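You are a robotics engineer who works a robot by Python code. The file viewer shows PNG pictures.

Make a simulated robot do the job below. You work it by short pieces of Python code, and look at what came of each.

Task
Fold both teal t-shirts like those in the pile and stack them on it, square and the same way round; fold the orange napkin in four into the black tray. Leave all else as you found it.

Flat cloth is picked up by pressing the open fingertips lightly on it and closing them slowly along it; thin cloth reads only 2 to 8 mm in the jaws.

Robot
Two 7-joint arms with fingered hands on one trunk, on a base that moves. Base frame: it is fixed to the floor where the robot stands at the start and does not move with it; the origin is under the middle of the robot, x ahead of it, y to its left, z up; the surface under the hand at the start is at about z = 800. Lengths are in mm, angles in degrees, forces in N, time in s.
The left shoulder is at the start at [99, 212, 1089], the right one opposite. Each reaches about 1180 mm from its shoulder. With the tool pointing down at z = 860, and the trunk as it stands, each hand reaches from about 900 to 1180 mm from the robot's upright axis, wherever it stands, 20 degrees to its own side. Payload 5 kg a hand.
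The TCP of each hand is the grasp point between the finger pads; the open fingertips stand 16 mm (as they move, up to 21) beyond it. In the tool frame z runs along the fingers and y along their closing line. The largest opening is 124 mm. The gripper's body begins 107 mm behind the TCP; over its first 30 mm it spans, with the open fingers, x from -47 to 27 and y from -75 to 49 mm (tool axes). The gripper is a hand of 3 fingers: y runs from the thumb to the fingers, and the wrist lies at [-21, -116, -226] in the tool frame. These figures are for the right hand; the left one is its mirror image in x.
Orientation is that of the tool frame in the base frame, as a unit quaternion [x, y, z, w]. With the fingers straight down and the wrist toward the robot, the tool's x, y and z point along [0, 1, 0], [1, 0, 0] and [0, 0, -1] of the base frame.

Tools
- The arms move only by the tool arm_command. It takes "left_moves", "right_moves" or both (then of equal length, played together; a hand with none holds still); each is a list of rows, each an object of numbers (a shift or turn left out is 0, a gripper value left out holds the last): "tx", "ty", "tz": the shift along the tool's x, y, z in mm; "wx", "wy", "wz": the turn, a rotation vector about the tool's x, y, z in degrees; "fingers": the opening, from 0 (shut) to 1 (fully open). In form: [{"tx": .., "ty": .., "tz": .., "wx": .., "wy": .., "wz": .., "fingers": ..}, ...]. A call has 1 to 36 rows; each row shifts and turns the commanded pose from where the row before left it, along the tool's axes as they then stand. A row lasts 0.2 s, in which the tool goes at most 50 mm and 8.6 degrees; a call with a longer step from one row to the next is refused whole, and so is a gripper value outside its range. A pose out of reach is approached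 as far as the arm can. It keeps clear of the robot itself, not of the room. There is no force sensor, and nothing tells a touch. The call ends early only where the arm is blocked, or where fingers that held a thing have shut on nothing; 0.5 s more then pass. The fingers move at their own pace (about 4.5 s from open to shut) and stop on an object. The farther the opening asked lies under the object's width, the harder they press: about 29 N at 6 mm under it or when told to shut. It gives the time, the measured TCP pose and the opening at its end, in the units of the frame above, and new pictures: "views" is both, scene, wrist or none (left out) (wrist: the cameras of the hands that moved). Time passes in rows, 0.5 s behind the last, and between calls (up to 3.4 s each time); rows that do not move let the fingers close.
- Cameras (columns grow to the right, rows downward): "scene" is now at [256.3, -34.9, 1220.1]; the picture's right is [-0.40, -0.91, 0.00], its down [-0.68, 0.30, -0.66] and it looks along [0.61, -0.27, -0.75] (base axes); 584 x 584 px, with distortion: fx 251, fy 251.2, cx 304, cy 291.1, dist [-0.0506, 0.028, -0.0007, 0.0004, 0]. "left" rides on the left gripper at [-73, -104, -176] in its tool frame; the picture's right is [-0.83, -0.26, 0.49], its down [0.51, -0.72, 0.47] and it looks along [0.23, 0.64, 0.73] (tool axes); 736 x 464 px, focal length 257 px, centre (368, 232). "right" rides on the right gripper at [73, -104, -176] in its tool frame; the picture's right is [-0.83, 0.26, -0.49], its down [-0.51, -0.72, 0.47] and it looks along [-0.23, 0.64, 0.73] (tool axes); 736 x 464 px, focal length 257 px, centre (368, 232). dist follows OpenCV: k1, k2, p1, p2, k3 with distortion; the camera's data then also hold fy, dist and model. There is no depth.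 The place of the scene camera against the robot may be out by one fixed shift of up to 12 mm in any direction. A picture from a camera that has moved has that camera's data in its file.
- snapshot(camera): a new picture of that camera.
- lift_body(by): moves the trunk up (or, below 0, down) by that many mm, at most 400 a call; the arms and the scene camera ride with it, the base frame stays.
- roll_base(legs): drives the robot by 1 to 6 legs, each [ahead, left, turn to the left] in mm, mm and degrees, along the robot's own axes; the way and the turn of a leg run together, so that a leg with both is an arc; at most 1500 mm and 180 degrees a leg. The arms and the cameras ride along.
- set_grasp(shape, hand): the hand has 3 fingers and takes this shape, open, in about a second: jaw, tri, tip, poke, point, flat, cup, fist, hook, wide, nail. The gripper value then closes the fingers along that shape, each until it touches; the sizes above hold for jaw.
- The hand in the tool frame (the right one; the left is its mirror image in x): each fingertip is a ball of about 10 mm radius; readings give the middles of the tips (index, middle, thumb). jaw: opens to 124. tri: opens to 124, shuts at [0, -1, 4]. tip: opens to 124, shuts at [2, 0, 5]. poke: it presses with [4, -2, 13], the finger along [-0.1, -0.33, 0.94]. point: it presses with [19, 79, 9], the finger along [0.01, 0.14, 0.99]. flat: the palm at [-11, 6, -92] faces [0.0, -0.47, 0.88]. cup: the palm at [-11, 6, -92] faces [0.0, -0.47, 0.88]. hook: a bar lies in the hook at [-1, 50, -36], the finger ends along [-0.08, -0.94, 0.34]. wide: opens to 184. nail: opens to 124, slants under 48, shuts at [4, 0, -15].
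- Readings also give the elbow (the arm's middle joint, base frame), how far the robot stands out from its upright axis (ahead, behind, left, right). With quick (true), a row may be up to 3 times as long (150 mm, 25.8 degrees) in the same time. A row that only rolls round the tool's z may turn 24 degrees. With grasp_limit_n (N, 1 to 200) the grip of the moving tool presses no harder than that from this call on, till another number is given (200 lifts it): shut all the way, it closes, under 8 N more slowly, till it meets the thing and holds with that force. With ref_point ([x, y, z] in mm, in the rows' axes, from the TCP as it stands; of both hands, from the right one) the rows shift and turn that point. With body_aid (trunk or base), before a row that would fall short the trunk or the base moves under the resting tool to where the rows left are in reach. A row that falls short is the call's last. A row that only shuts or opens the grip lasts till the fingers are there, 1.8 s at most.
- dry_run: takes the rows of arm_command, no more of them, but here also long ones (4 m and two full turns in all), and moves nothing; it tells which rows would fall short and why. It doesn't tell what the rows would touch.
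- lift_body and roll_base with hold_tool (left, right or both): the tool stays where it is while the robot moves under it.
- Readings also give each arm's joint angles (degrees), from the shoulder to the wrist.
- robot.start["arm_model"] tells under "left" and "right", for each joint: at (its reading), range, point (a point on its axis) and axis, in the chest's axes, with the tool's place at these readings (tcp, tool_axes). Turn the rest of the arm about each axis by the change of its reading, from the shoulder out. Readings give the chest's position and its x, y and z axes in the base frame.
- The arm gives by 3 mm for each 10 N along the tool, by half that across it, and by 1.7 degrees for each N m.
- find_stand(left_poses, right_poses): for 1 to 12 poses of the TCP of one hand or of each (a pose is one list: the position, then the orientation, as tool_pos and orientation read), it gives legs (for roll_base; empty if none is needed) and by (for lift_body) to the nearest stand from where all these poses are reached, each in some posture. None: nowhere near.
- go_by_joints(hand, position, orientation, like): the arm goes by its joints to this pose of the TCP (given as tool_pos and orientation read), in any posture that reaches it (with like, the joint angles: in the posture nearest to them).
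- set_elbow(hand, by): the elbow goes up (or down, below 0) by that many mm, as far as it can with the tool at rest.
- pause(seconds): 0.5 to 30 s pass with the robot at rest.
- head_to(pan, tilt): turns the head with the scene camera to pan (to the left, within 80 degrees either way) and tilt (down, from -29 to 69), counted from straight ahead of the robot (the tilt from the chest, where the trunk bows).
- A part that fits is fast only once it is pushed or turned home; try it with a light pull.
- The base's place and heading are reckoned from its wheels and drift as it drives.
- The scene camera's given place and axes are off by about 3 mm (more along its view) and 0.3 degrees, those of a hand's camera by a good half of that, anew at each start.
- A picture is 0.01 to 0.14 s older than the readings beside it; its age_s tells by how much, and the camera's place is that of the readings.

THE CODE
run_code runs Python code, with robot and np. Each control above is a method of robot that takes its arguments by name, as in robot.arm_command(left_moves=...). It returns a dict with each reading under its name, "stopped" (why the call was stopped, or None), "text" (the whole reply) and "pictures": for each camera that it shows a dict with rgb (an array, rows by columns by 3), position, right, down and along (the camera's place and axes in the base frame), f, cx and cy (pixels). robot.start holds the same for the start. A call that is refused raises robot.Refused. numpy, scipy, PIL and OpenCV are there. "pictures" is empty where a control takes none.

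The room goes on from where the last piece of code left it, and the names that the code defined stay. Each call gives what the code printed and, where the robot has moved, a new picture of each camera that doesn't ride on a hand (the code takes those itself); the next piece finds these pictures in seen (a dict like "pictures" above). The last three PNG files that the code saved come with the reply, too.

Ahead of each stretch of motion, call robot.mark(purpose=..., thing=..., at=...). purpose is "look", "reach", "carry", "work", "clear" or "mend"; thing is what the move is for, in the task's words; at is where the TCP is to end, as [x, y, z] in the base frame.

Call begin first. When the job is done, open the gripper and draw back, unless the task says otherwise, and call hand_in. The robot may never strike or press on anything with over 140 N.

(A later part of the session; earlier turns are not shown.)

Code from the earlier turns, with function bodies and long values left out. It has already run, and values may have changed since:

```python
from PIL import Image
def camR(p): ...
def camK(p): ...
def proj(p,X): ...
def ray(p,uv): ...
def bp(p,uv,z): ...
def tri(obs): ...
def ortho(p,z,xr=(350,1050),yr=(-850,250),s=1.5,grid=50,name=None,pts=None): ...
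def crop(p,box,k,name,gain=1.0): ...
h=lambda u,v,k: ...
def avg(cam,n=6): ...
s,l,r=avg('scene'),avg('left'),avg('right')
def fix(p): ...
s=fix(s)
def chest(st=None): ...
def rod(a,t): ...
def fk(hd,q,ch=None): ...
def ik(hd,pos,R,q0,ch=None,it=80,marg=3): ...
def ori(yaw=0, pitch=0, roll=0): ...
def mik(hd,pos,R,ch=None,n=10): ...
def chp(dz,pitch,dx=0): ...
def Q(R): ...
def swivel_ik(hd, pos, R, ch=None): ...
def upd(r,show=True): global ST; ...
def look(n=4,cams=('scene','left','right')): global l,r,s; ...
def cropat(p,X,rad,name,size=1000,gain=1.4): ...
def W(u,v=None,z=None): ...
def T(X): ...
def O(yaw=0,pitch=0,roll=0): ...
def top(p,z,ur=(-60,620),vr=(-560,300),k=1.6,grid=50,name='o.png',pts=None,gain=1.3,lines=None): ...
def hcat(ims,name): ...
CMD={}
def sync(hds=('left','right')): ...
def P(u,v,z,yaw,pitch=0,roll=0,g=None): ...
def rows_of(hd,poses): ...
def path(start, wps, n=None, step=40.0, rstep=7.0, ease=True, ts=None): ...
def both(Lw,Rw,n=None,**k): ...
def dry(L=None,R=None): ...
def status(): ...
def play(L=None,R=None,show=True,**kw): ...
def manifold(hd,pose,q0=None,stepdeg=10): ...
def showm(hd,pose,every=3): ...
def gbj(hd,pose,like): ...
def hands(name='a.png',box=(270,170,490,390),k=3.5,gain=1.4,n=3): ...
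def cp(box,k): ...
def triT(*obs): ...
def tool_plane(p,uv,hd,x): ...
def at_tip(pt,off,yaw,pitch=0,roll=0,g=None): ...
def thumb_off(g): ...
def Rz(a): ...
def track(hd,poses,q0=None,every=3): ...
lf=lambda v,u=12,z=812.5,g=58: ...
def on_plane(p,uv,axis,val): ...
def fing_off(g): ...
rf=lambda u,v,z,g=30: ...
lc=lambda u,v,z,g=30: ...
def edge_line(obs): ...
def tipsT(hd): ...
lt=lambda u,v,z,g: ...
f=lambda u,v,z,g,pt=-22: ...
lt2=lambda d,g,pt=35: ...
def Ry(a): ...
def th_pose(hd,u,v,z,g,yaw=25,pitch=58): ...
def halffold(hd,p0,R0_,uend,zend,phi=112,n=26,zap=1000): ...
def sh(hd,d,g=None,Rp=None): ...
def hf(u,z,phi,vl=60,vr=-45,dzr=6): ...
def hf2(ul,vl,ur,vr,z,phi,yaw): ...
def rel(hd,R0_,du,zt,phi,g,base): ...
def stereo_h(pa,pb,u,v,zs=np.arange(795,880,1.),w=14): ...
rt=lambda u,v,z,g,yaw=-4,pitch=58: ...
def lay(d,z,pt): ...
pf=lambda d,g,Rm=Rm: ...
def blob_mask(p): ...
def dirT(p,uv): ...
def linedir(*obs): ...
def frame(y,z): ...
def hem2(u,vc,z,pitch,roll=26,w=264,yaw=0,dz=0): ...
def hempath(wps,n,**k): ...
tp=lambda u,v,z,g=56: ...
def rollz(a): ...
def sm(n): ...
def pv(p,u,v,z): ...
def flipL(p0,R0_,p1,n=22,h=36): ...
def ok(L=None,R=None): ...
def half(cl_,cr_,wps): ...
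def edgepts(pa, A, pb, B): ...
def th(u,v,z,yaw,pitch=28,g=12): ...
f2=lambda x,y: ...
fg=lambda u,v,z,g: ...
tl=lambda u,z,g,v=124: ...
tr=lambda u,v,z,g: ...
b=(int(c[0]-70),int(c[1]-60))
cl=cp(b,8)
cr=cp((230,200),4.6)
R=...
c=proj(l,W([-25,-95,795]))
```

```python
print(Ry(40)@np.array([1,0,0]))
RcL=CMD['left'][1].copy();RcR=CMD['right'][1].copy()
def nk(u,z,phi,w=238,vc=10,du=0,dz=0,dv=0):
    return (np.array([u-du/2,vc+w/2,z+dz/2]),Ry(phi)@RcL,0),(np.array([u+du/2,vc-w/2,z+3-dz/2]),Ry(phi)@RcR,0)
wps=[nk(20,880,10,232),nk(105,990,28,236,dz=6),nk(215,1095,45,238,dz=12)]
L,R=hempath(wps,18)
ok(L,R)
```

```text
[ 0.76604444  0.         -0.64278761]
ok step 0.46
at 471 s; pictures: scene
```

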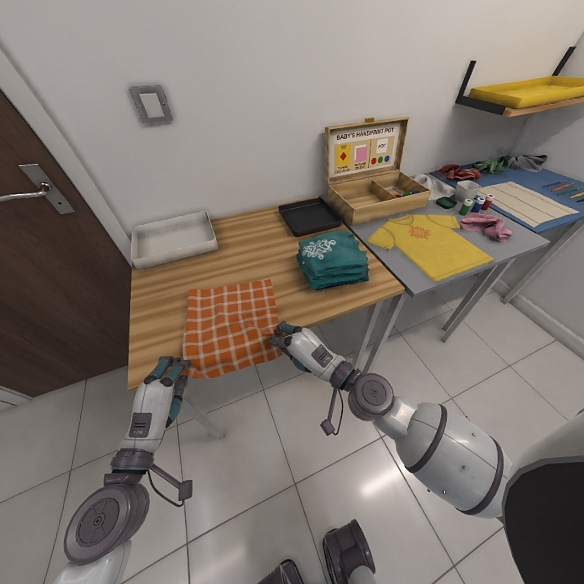

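```python
robot.mark(purpose='work',thing='orange napkin, lift to hang open',at=W(R[-1][0]).round().tolist())
play(L,R)
robot.pause(seconds=0.6)
look(4)
cropat(s,W([215,10,960]),200,'o.png',1000)
Image.fromarray(l['rgb']).resize((1472,928)).save('l.png');Image.fromarray(np.clip(r['rgb']*1.5,0,255).astype(np.uint8)).resize((1472,928)).save('r.png')
```

```text
t 475.6
  left [ 215.1  127.7 1101. ] err [ 0.1 -1.3  0. ] [-0.  -0.1 -0.3] gap 2.8 tips [[-8.5, 12.5, 5.1], [14.2, 8.5, 3.1], [-1.5, -4.0, 0.9]] q [93.0, 52.0, -53.0, 112.0, 60.0, -60.0, 46.0] elb [-198.  568. 1118.]
  right [ 215.  -109.4 1092.1] err [ 0.  -0.4  0.1] [-0.   0.   0.1] gap 0.0 tips [[7.3, 2.2, 4.8], [-14.9, 1.7, 4.8], [-2.7, -8.9, 4.0]] q [91.0, 49.0, -51.0, 112.0, 57.0, -62.0, 47.0] elb [-187. -553. 1100.]
o.png (114, 164, 284, 334) 5.882352941176471
at 478 s; pictures: scene, o.png, l.png, r.png
```

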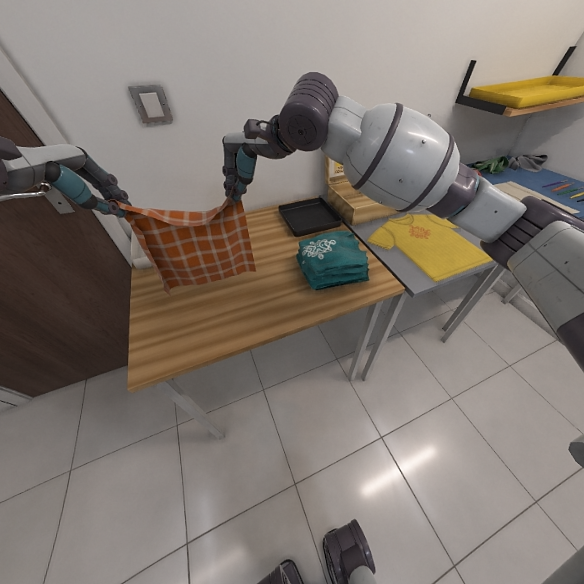

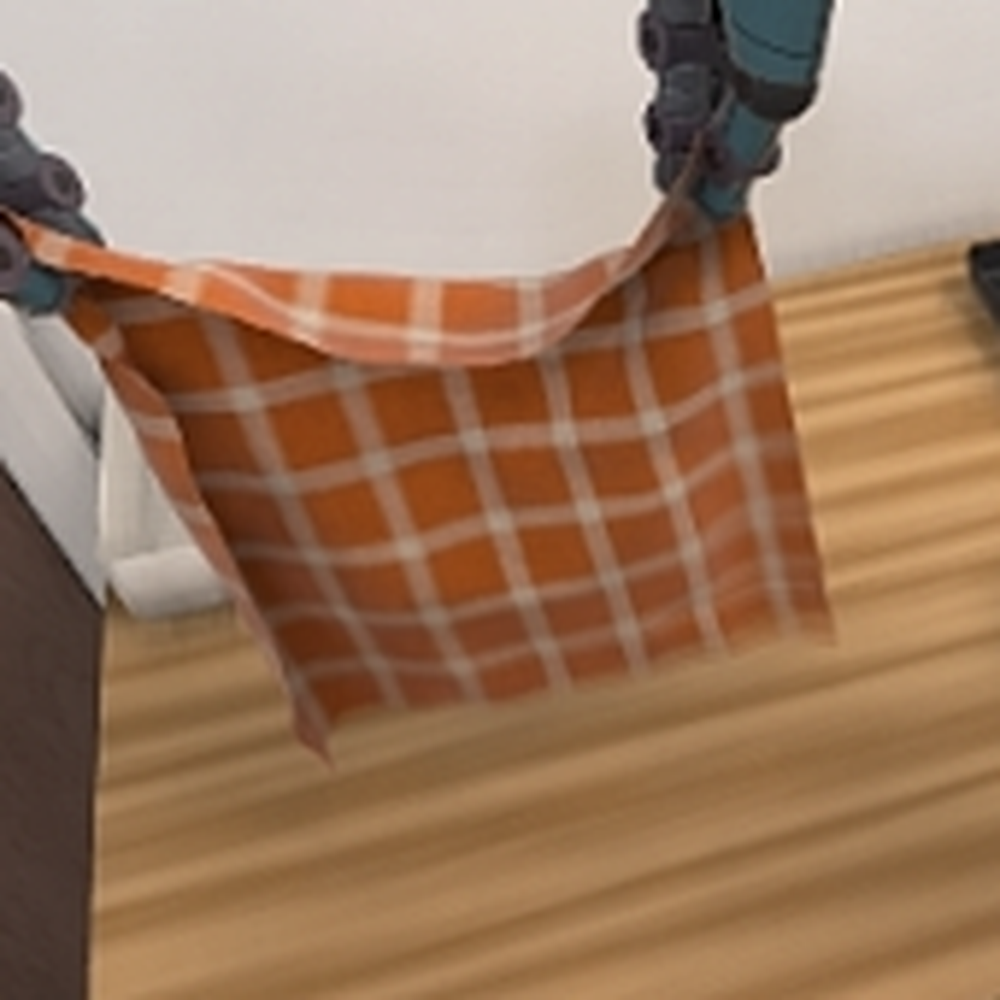

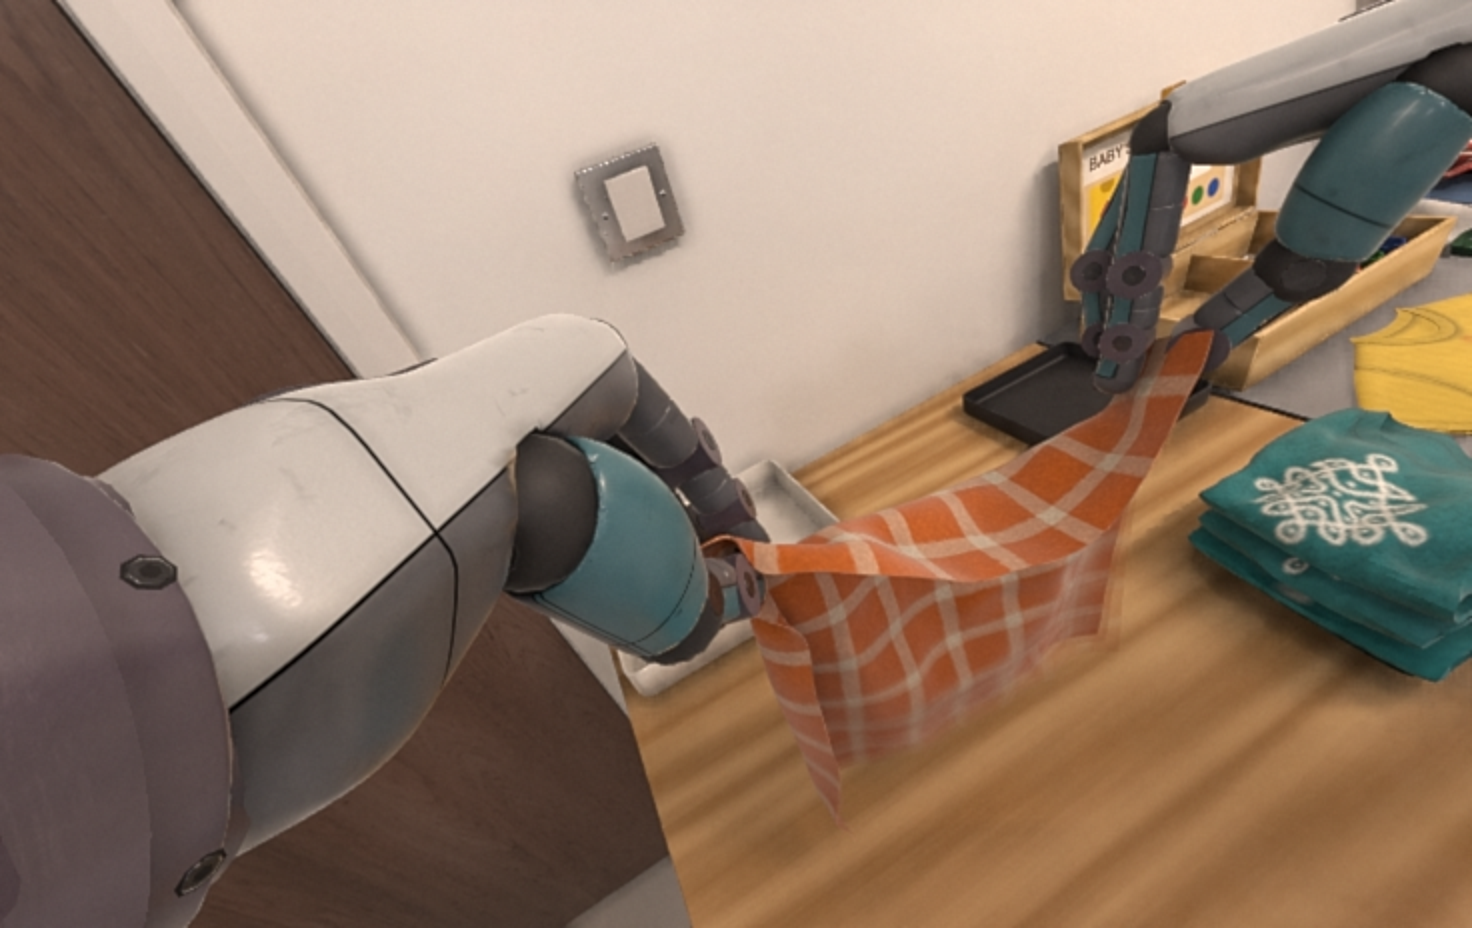

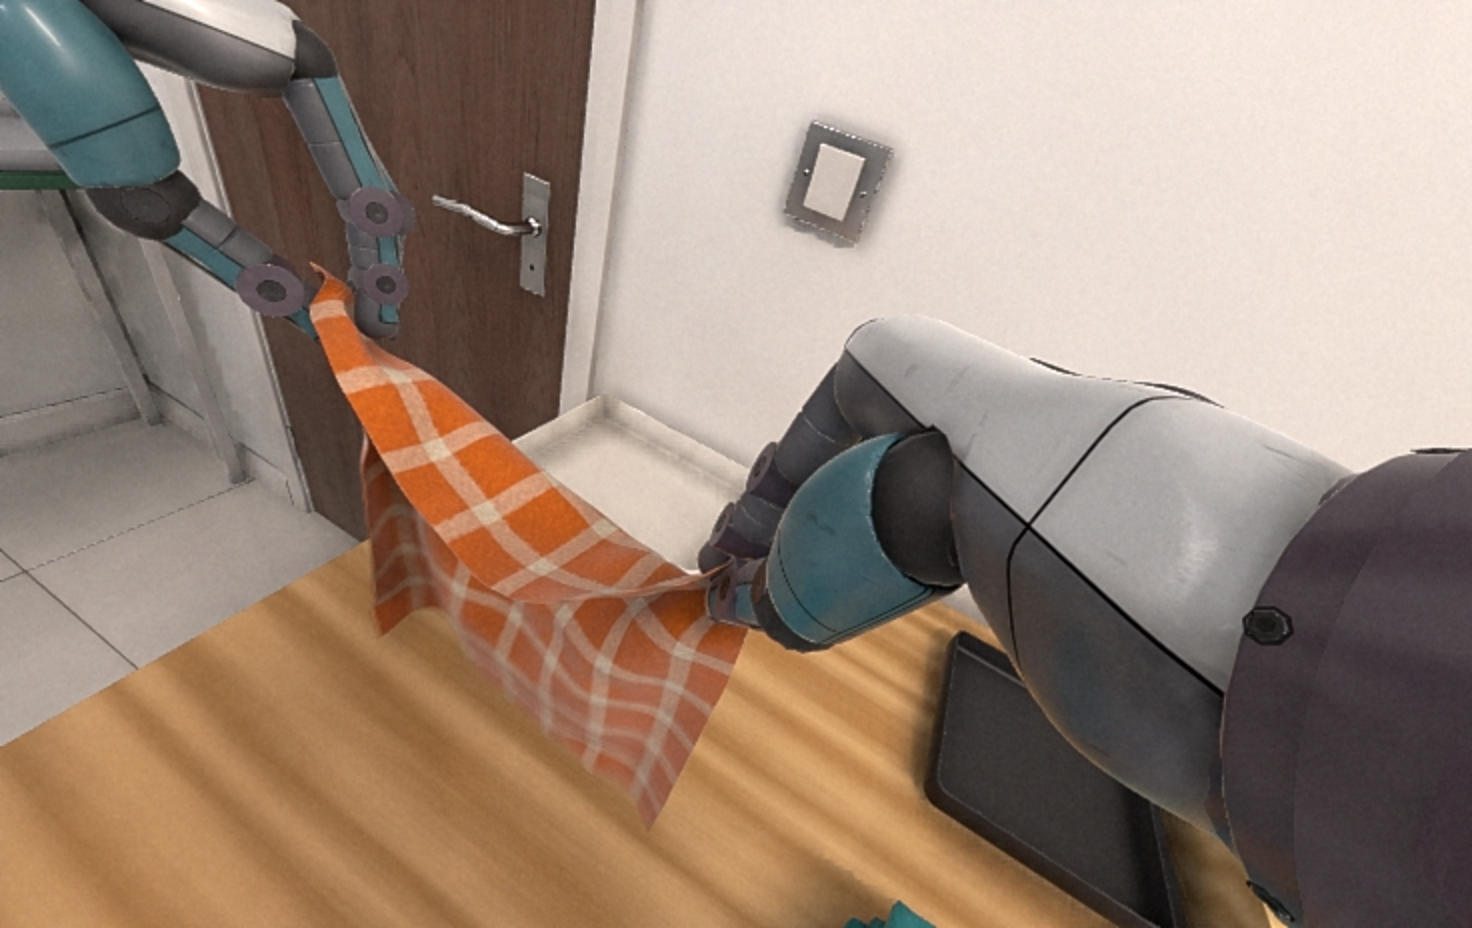

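```python
robot.mark(purpose='work',thing='orange napkin, spread before laying',at=W(nk(250,1075,50,246,55,dz=12)[1][0]).round().tolist())
L,R=hempath([nk(250,1075,50,246,55,dz=12)],9)
if ok(L,R): play(L,R)
robot.pause(seconds=1.5)
look(2)
cropat(s,W([250,55,940]),200,'o.png',1000)
crop(l,(320,120,680,464),3,'l.png',1.2);crop(r,(100,100,440,464),2.8,'r.png',1.7)
```

```text
ok step 0.17
t 480.6
  left [ 250.7  176.8 1081. ] err [ 0.7 -1.2  0. ] [-0.1  0.1  0.1] gap 2.8 tips [[-8.5, 12.5, 5.1], [14.2, 8.5, 3.1], [-1.5, -4.0, 0.9]] q [93.0, 52.0, -53.0, 103.0, 69.0, -60.0, 37.0] elb [-199.  569. 1120.]
  right [ 250.   -68.4 1072.1] err [ 0.  -0.4  0.1] [-0.1  0.  -0.2] gap 0.0 tips [[7.3, 2.2, 4.8], [-14.9, 1.7, 4.8], [-2.7, -8.9, 4.0]] q [93.0, 41.0, -53.0, 104.0, 58.0, -65.0, 46.0] elb [-145. -506. 1093.]
o.png (103, 172, 263, 332) 6.25
at 482 s; pictures: scene, o.png, l.png, r.png
```

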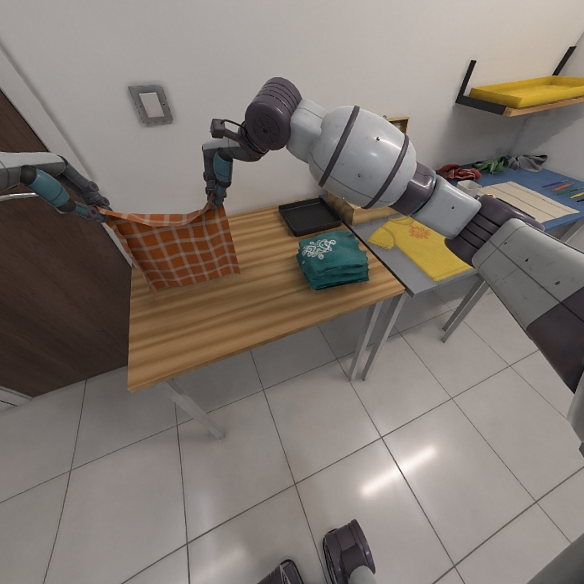

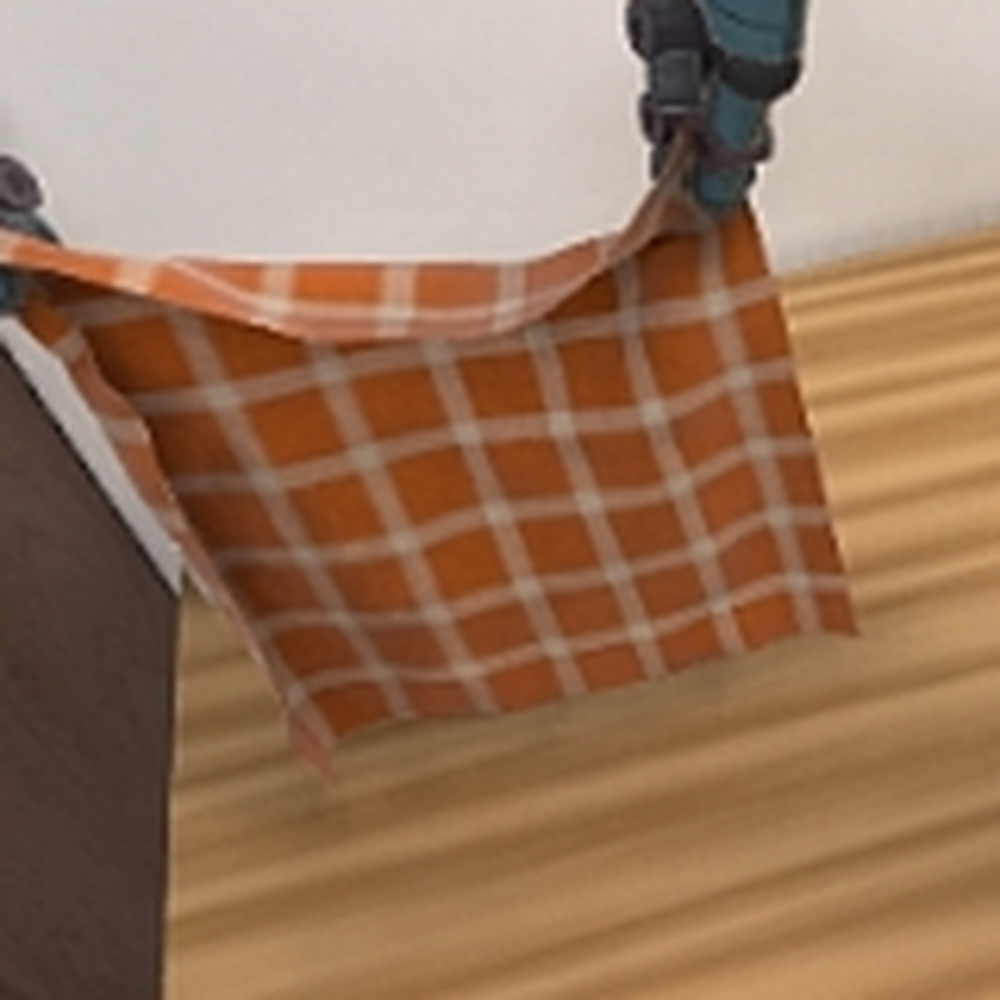

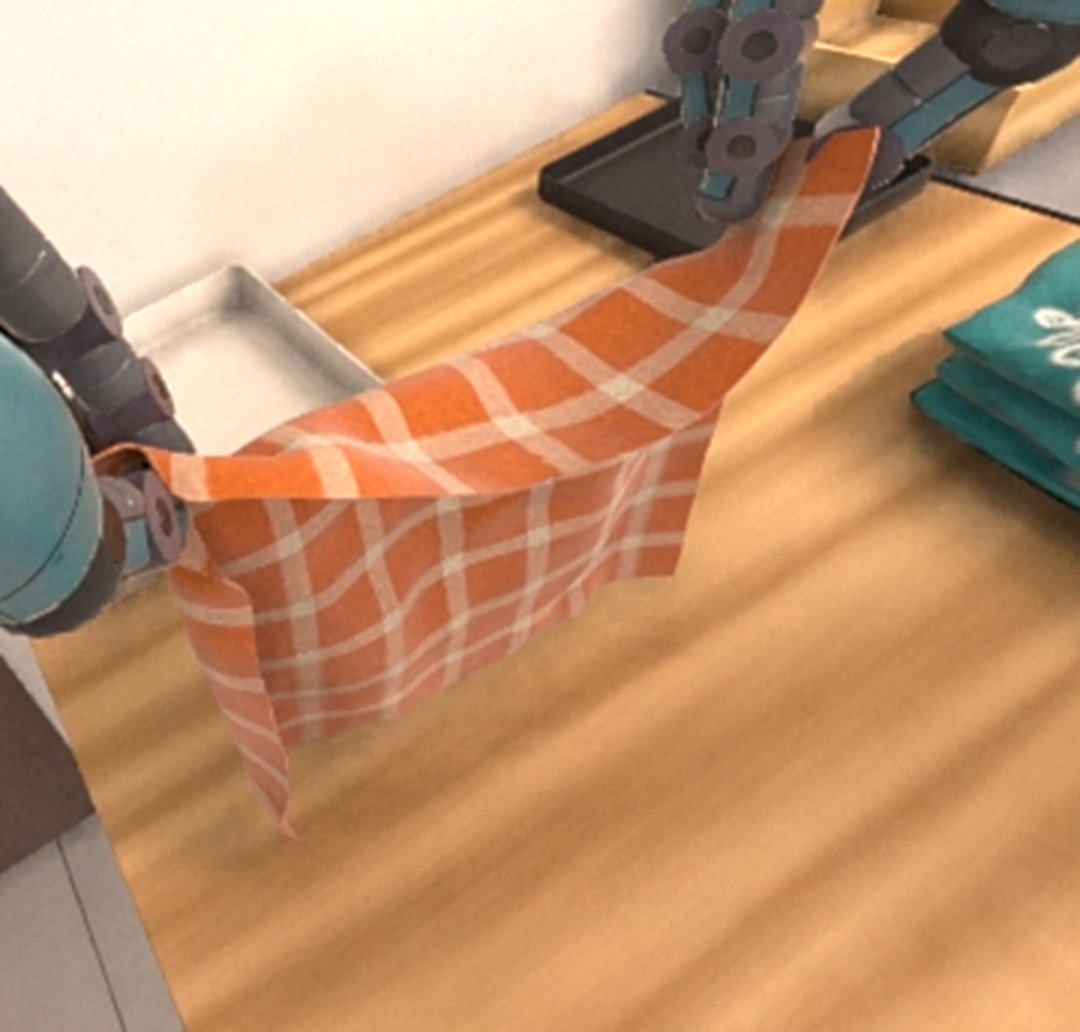

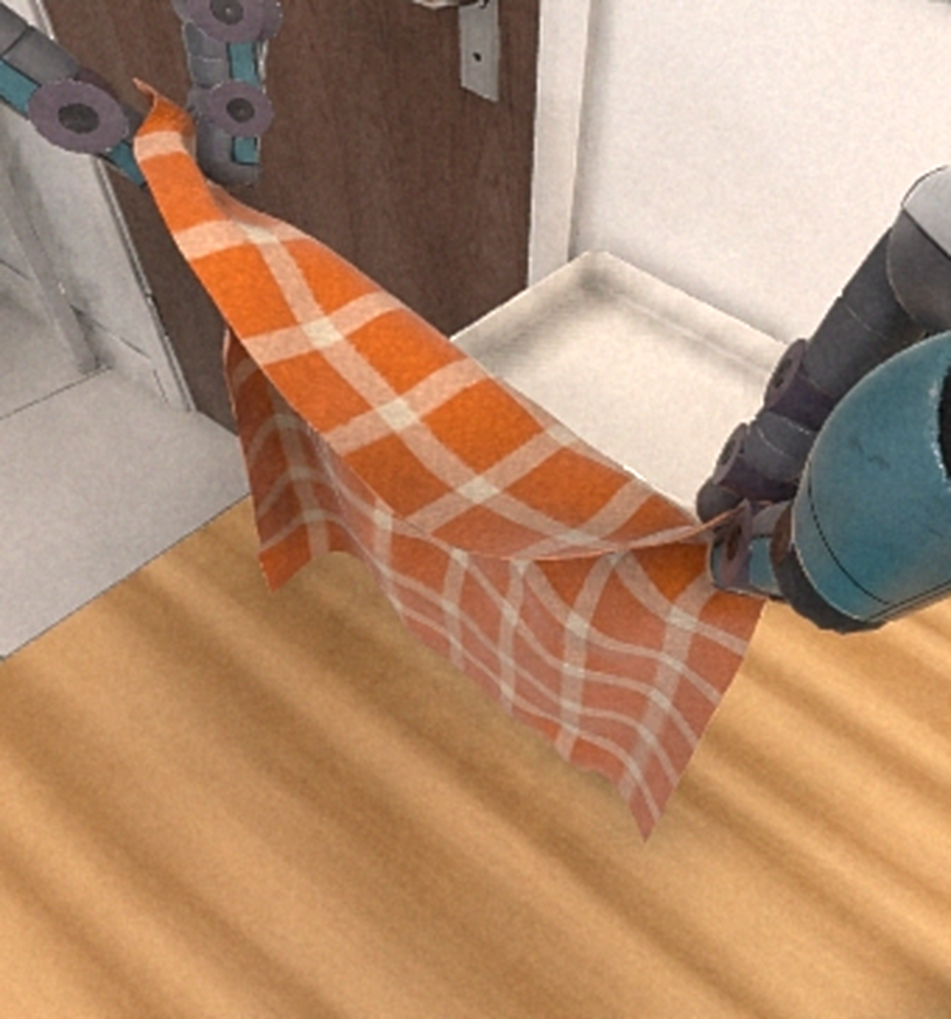

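```python
cl=cp((320,120),3);cr=cp((100,100),2.8);cs=cp((103,172),6.25)
print('tip',triT((l,cl(297,838)),(r,cr(273,590))),triT((l,cl(297,838)),(r,cr(273,590)),(s,cs(333,780))))
print('D',triT((l,cl(675,575)),(r,cr(647,841))),triT((l,cl(675,575)),(r,cr(647,841)),(s,cs(860,637))))
print('s1 end',triT((l,cl(312,738)),(r,cr(320,557))),'s2',triT((l,cl(392,718)),(r,cr(375,580))),'s4',triT((l,cl(520,648)),(r,cr(505,700))))
print('hinge',triT((l,cl(235,745)),(s,cs(292,748))))
print('flap edge',triT((l,cl(252,622)),(r,cr(226,372))),triT((l,cl(268,697)),(r,cr(246,465))))
crop(l,(370,300,470,410),9,'l.png',1.2);crop(r,(160,210,260,330),8,'r.png',1.9)
```

```text
tip (array([236.3, 169.7, 824.2]), [1.4, 1.3]) (array([235.8, 169.8, 827.2]), [1.7, 1.6, 0.6])
D (array([239.9, -79.8, 817. ]), [1.8, 2.0]) (array([239.3, -78. , 819.1]), [1.8, 2.3, 0.7])
s1 end (array([252.7, 143.3, 864. ]), [0.6, 0.6]) s2 (array([247.6, 107.1, 869.3]), [6.1, 5.8]) s4 (array([250.8,  21.5, 830.8]), [3.3, 3.5])
hinge (array([279.4, 182.4, 823.4]), [7.5, 3.8])
flap edge (array([244.3, 157.7, 999.2]), [2.2, 2.0]) (array([243.1, 159.8, 941.2]), [3.5, 3.2])
at 482 s; pictures: l.png, r.png
```

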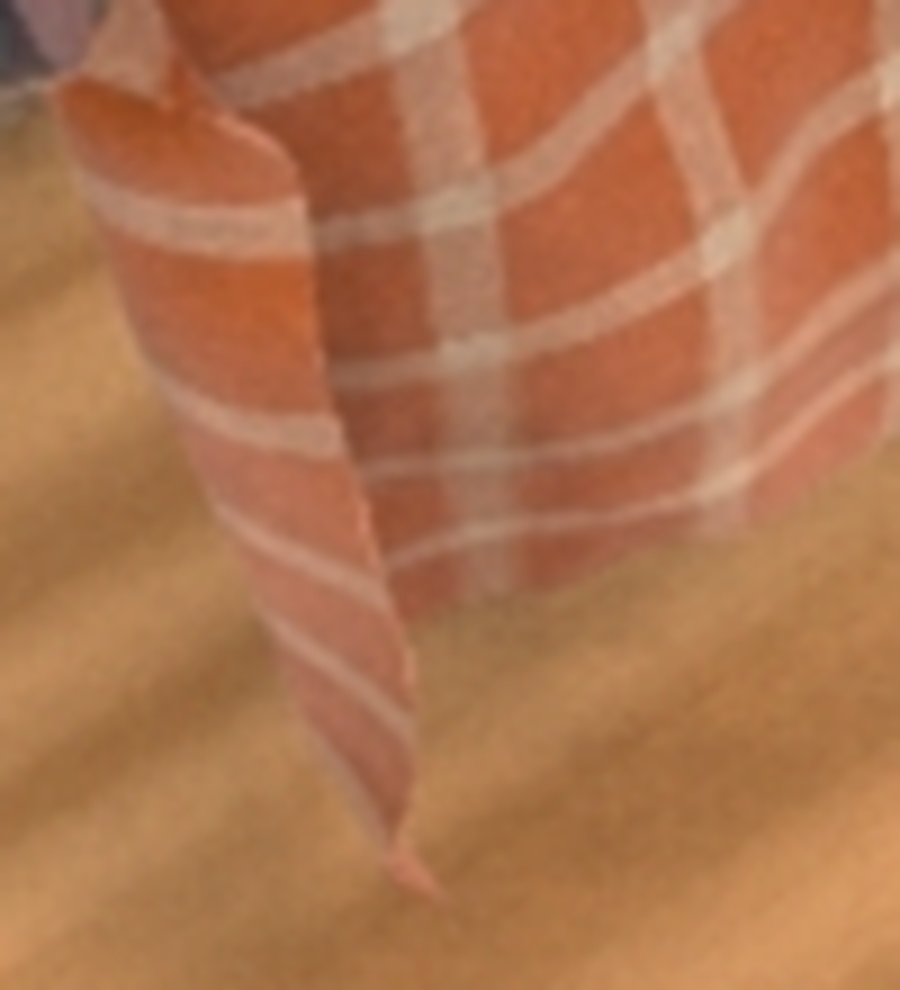

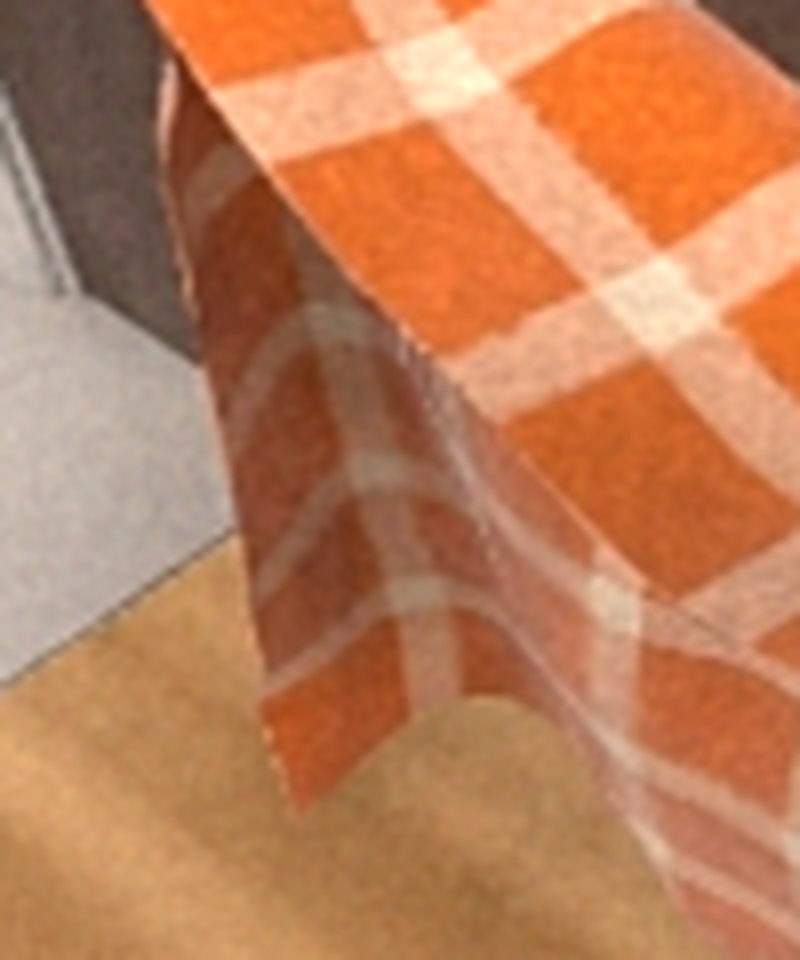

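```python
robot.mark(purpose='work',thing='orange napkin, lay flat',at=W(nk(205,1049,46,246,-15,dz=-24)[1][0]).round().tolist())
L,R=hempath([nk(236,1059,48,246,52,dz=-22),nk(222,1053,47,246,20,dz=-24),nk(205,1049,46,246,-15,dz=-24)],12)
if ok(L,R): play(L,R)
look(2)
cropat(s,W([230,0,900]),200,'o.png',1000)
crop(l,(320,120,680,464),3,'l.png',1.2);crop(r,(100,100,440,464),2.8,'r.png',1.7)
```

```text
ok step 0.33
t 485.1
  left [ 205.7  107.1 1037.1] err [ 0.7 -0.9  0.1] [-0.1 -0.   0.2] gap 2.8 tips [[-8.5, 12.5, 5.1], [14.2, 8.5, 3.1], [-1.5, -4.0, 0.9]] q [87.0, 50.0, -54.0, 113.0, 54.0, -58.0, 49.0] elb [-205.  561. 1086.]
  right [ 205.2 -137.9 1064. ] err [0.2 0.1 0. ] [ 0.  -0.1 -0.3] gap 0.0 tips [[7.3, 2.2, 4.8], [-14.9, 1.7, 4.8], [-2.7, -8.9, 4.0]] q [87.0, 52.0, -50.0, 113.0, 58.0, -60.0, 46.0] elb [-215. -574. 1093.]
o.png (129, 182, 289, 342) 6.25
at 485 s; pictures: scene, o.png, l.png, r.png
```

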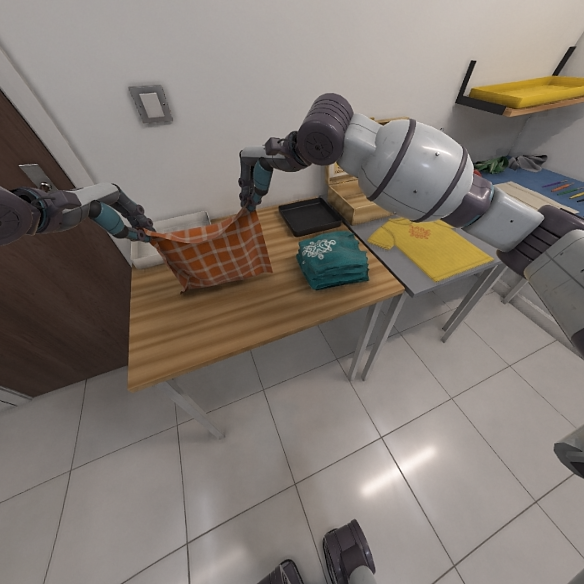

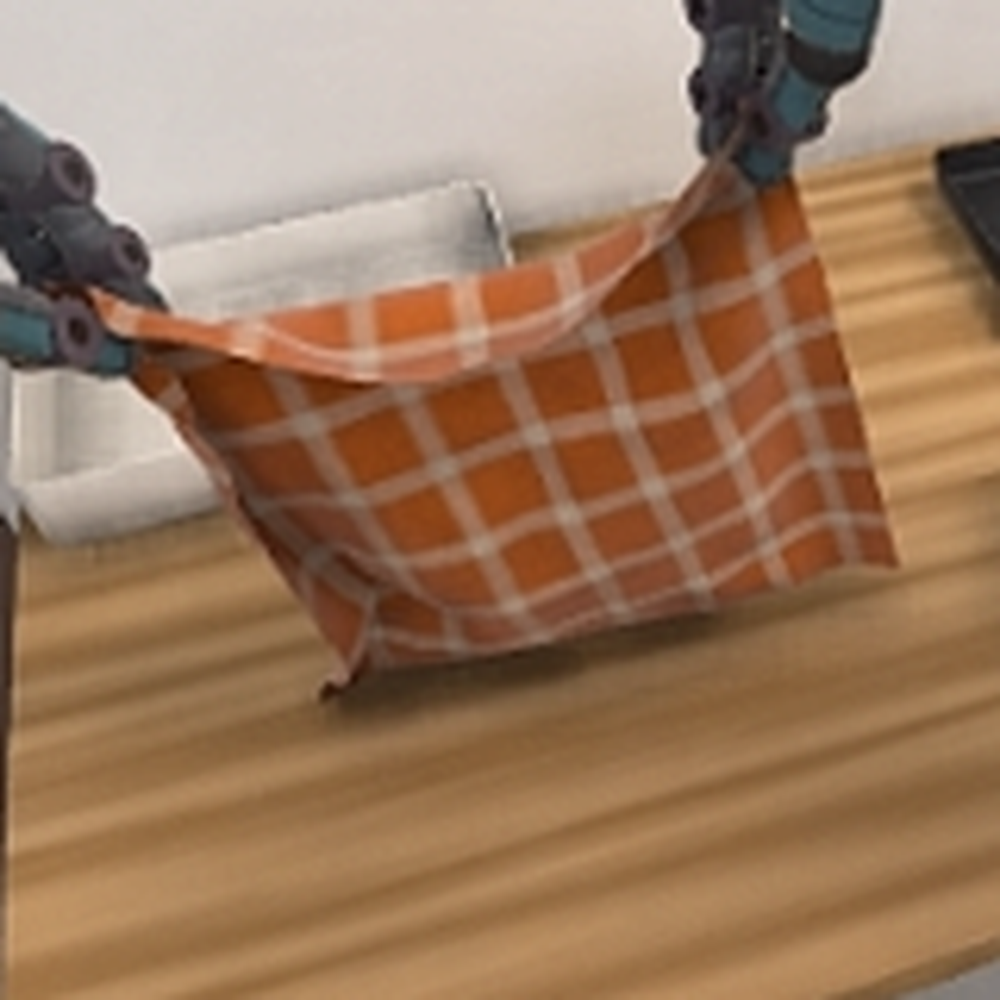

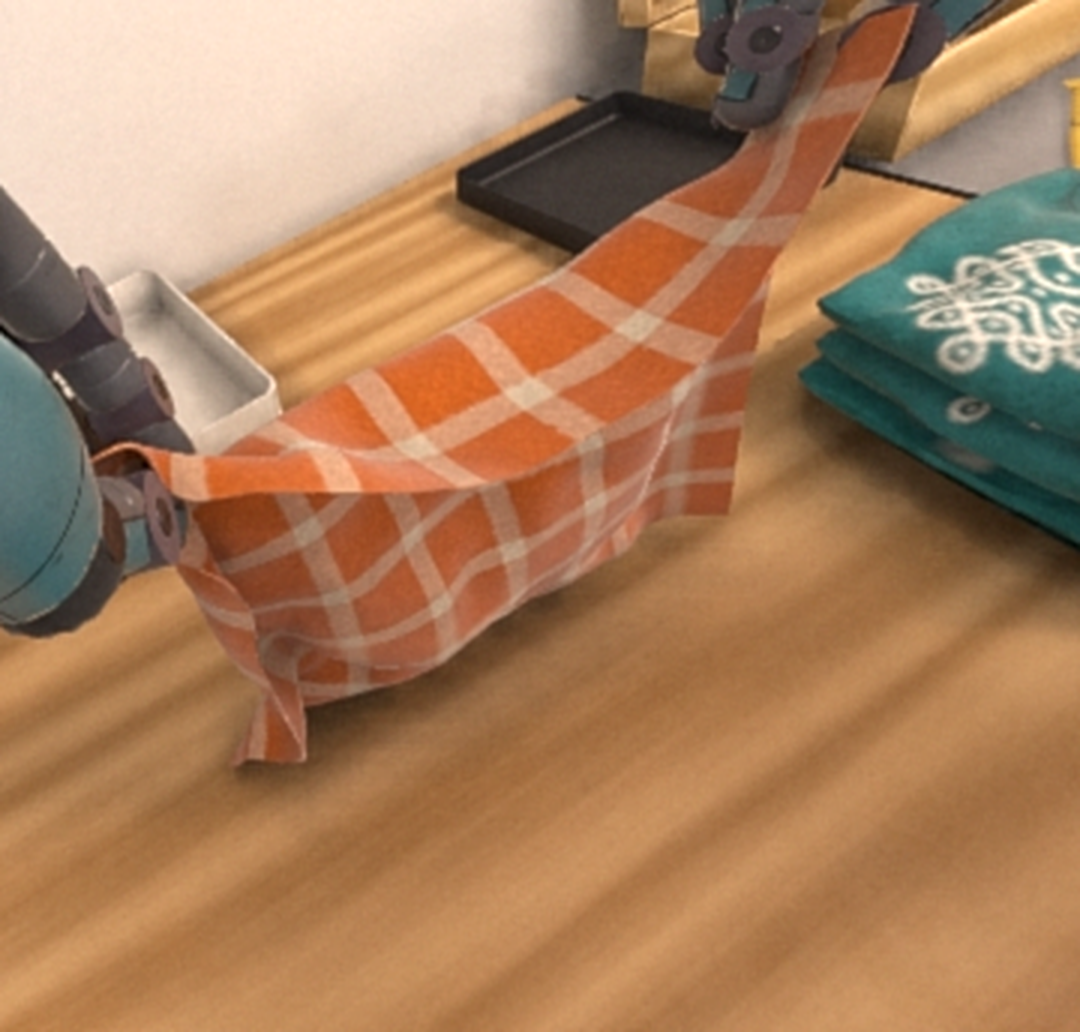

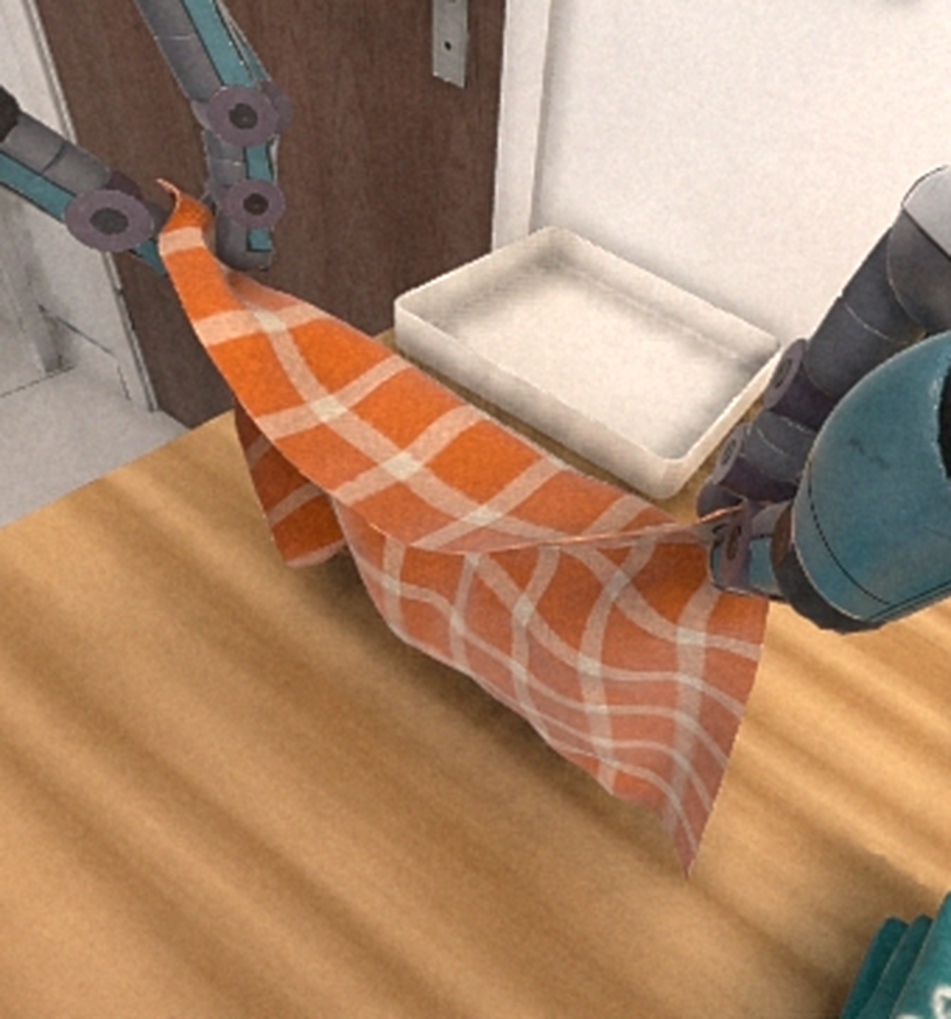

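```python
cl=cp((320,120),3);cr=cp((100,100),2.8);cs=cp((129,182),6.25)
print('tip',triT((l,cl(236,768)),(s,cs(322,697))),'kink',triT((l,cl(304,761)),(r,cr(290,567))),'D',triT((l,cl(728,515)),(r,cr(689,877))))
L,R=hempath([nk(170,1020,42,246,-28,dz=-14),nk(120,975,34,246,-34,du=6,dz=0)],10)
if ok(L,R): play(L,R)
look(2)
cropat(s,W([200,0,860]),220,'o.png',1000)
crop(l,(300,100,700,464),2.8,'l.png',1.2);crop(r,(100,100,440,464),2.8,'r.png',1.7)
```

```text
tip (array([234.4, 109.4, 815.2]), [0.9, 0.4]) kink (array([209.4,  85.4, 847.5]), [2.8, 2.5]) D (array([ 210.1, -175.6,  808.3]), [1.9, 2.2])
ok step 0.29
t 487.9
  left [117.2  88.5 975. ] err [ 0.2 -0.5  0. ] [0.  0.3 0. ] gap 2.8 tips [[-8.5, 12.5, 5.1], [14.2, 8.5, 3.1], [-1.0, -3.9, 1.0]] q [73.0, 56.0, -55.0, 129.0, 26.0, -51.0, 63.0] elb [-275.  590. 1041.]
  right [ 122.9 -155.9  978.2] err [-0.1  1.1  0.2] [-0.2 -0.1 -0.2] gap 0.0 tips [[7.3, 2.2, 4.8], [-14.9, 1.7, 4.8], [-3.4, -9.8, 4.4]] q [68.0, 63.0, -48.0, 128.0, 33.0, -44.0, 57.0] elb [-322. -625. 1062.]
o.png (127, 192, 301, 366) 5.747126436781609
at 488 s; pictures: scene, o.png, l.png, r.png
```

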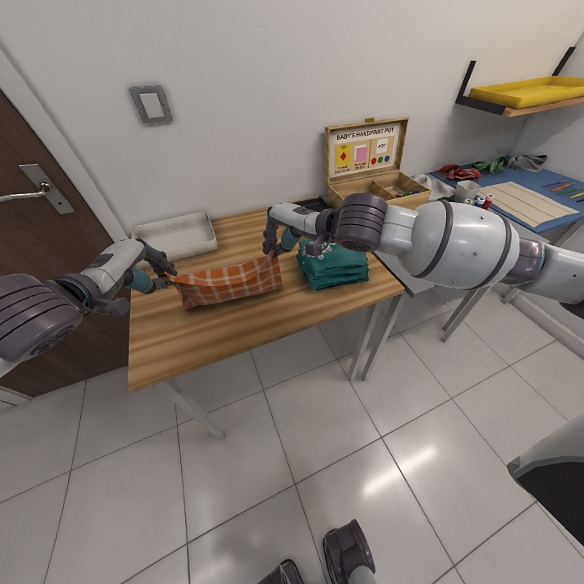

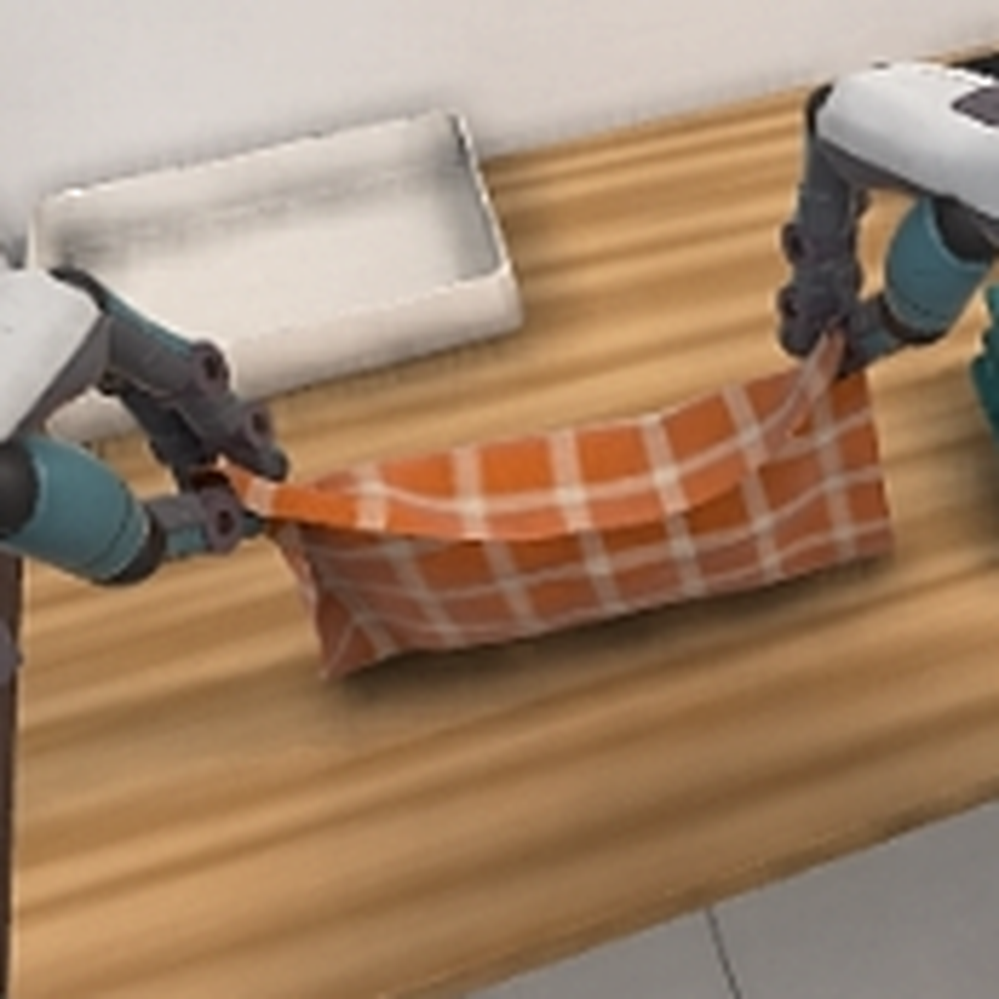

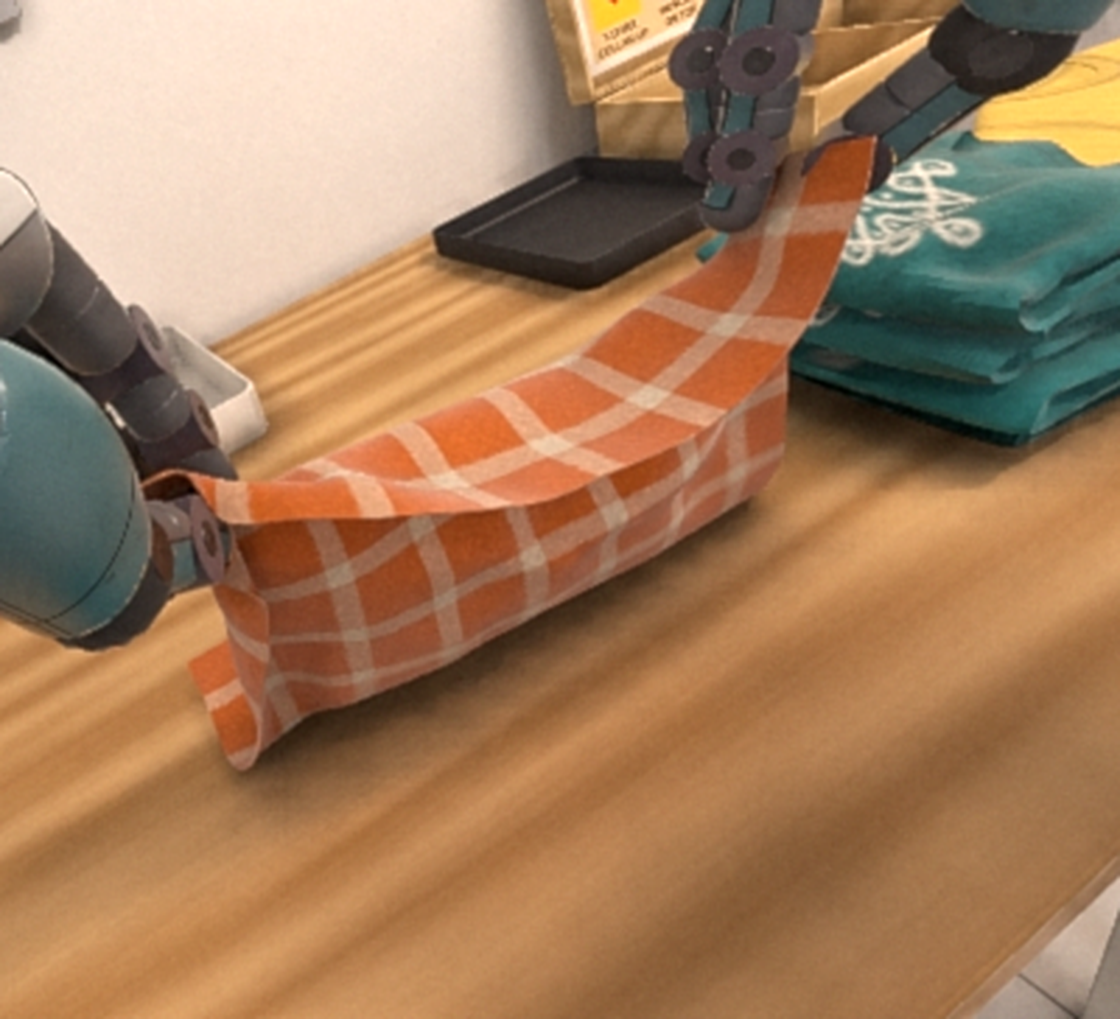

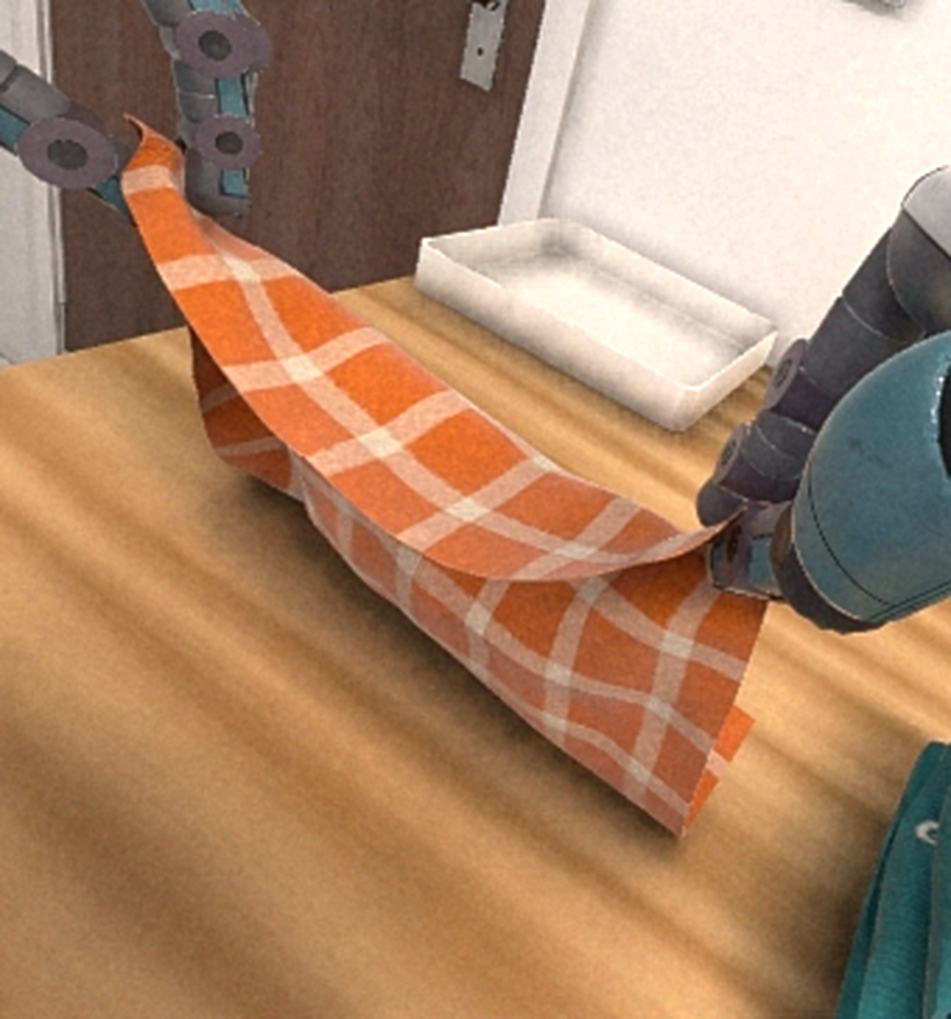

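```python
print(on_plane(l,cp((300,100),2.8)(189,664),2,801),on_plane(r,cp((100,100),2.8)(755,717),2,804))
L,R=hempath([nk(55,915,24,246,-34,du=10),nk(-8,852,12,246,-34,du=10)],10)
if ok(L,R): play(L,R)
look(4)
top(s,802,ur=(-80,320),vr=(-240,180),k=2.4,name='o.png')
crop(l,(280,100,700,400),2.8,'l.png',1.2);crop(r,(60,100,480,400),2.8,'r.png',1.7)
```

```text
[246.2 105.7 801. ] [ 223.8 -187.6  804. ]
ok step 0.42
t 490.5
  left [-13.2  88.1 852.3] err [-0.2 -0.9  0.3] [ 0.2  0.1 -0. ] gap 2.8 tips [[-8.5, 12.5, 5.1], [14.2, 8.5, 3.1], [-1.0, -3.9, 1.0]] q [30.0, 55.0, -46.0, 136.0, -41.0, -36.0, 85.0] elb [-460.  589.  940.]
  right [  -2.5 -156.6  856. ] err [0.5 0.4 1. ] [-0.1 -0.2 -0.3] gap 0.0 tips [[7.3, 2.2, 4.8], [-14.9, 1.7, 4.8], [-3.4, -9.8, 4.4]] q [17.0, 56.0, -27.0, 134.0, -38.0, -25.0, 84.0] elb [-519. -602.  955.]
at 491 s; pictures: scene, o.png, l.png, r.png
```

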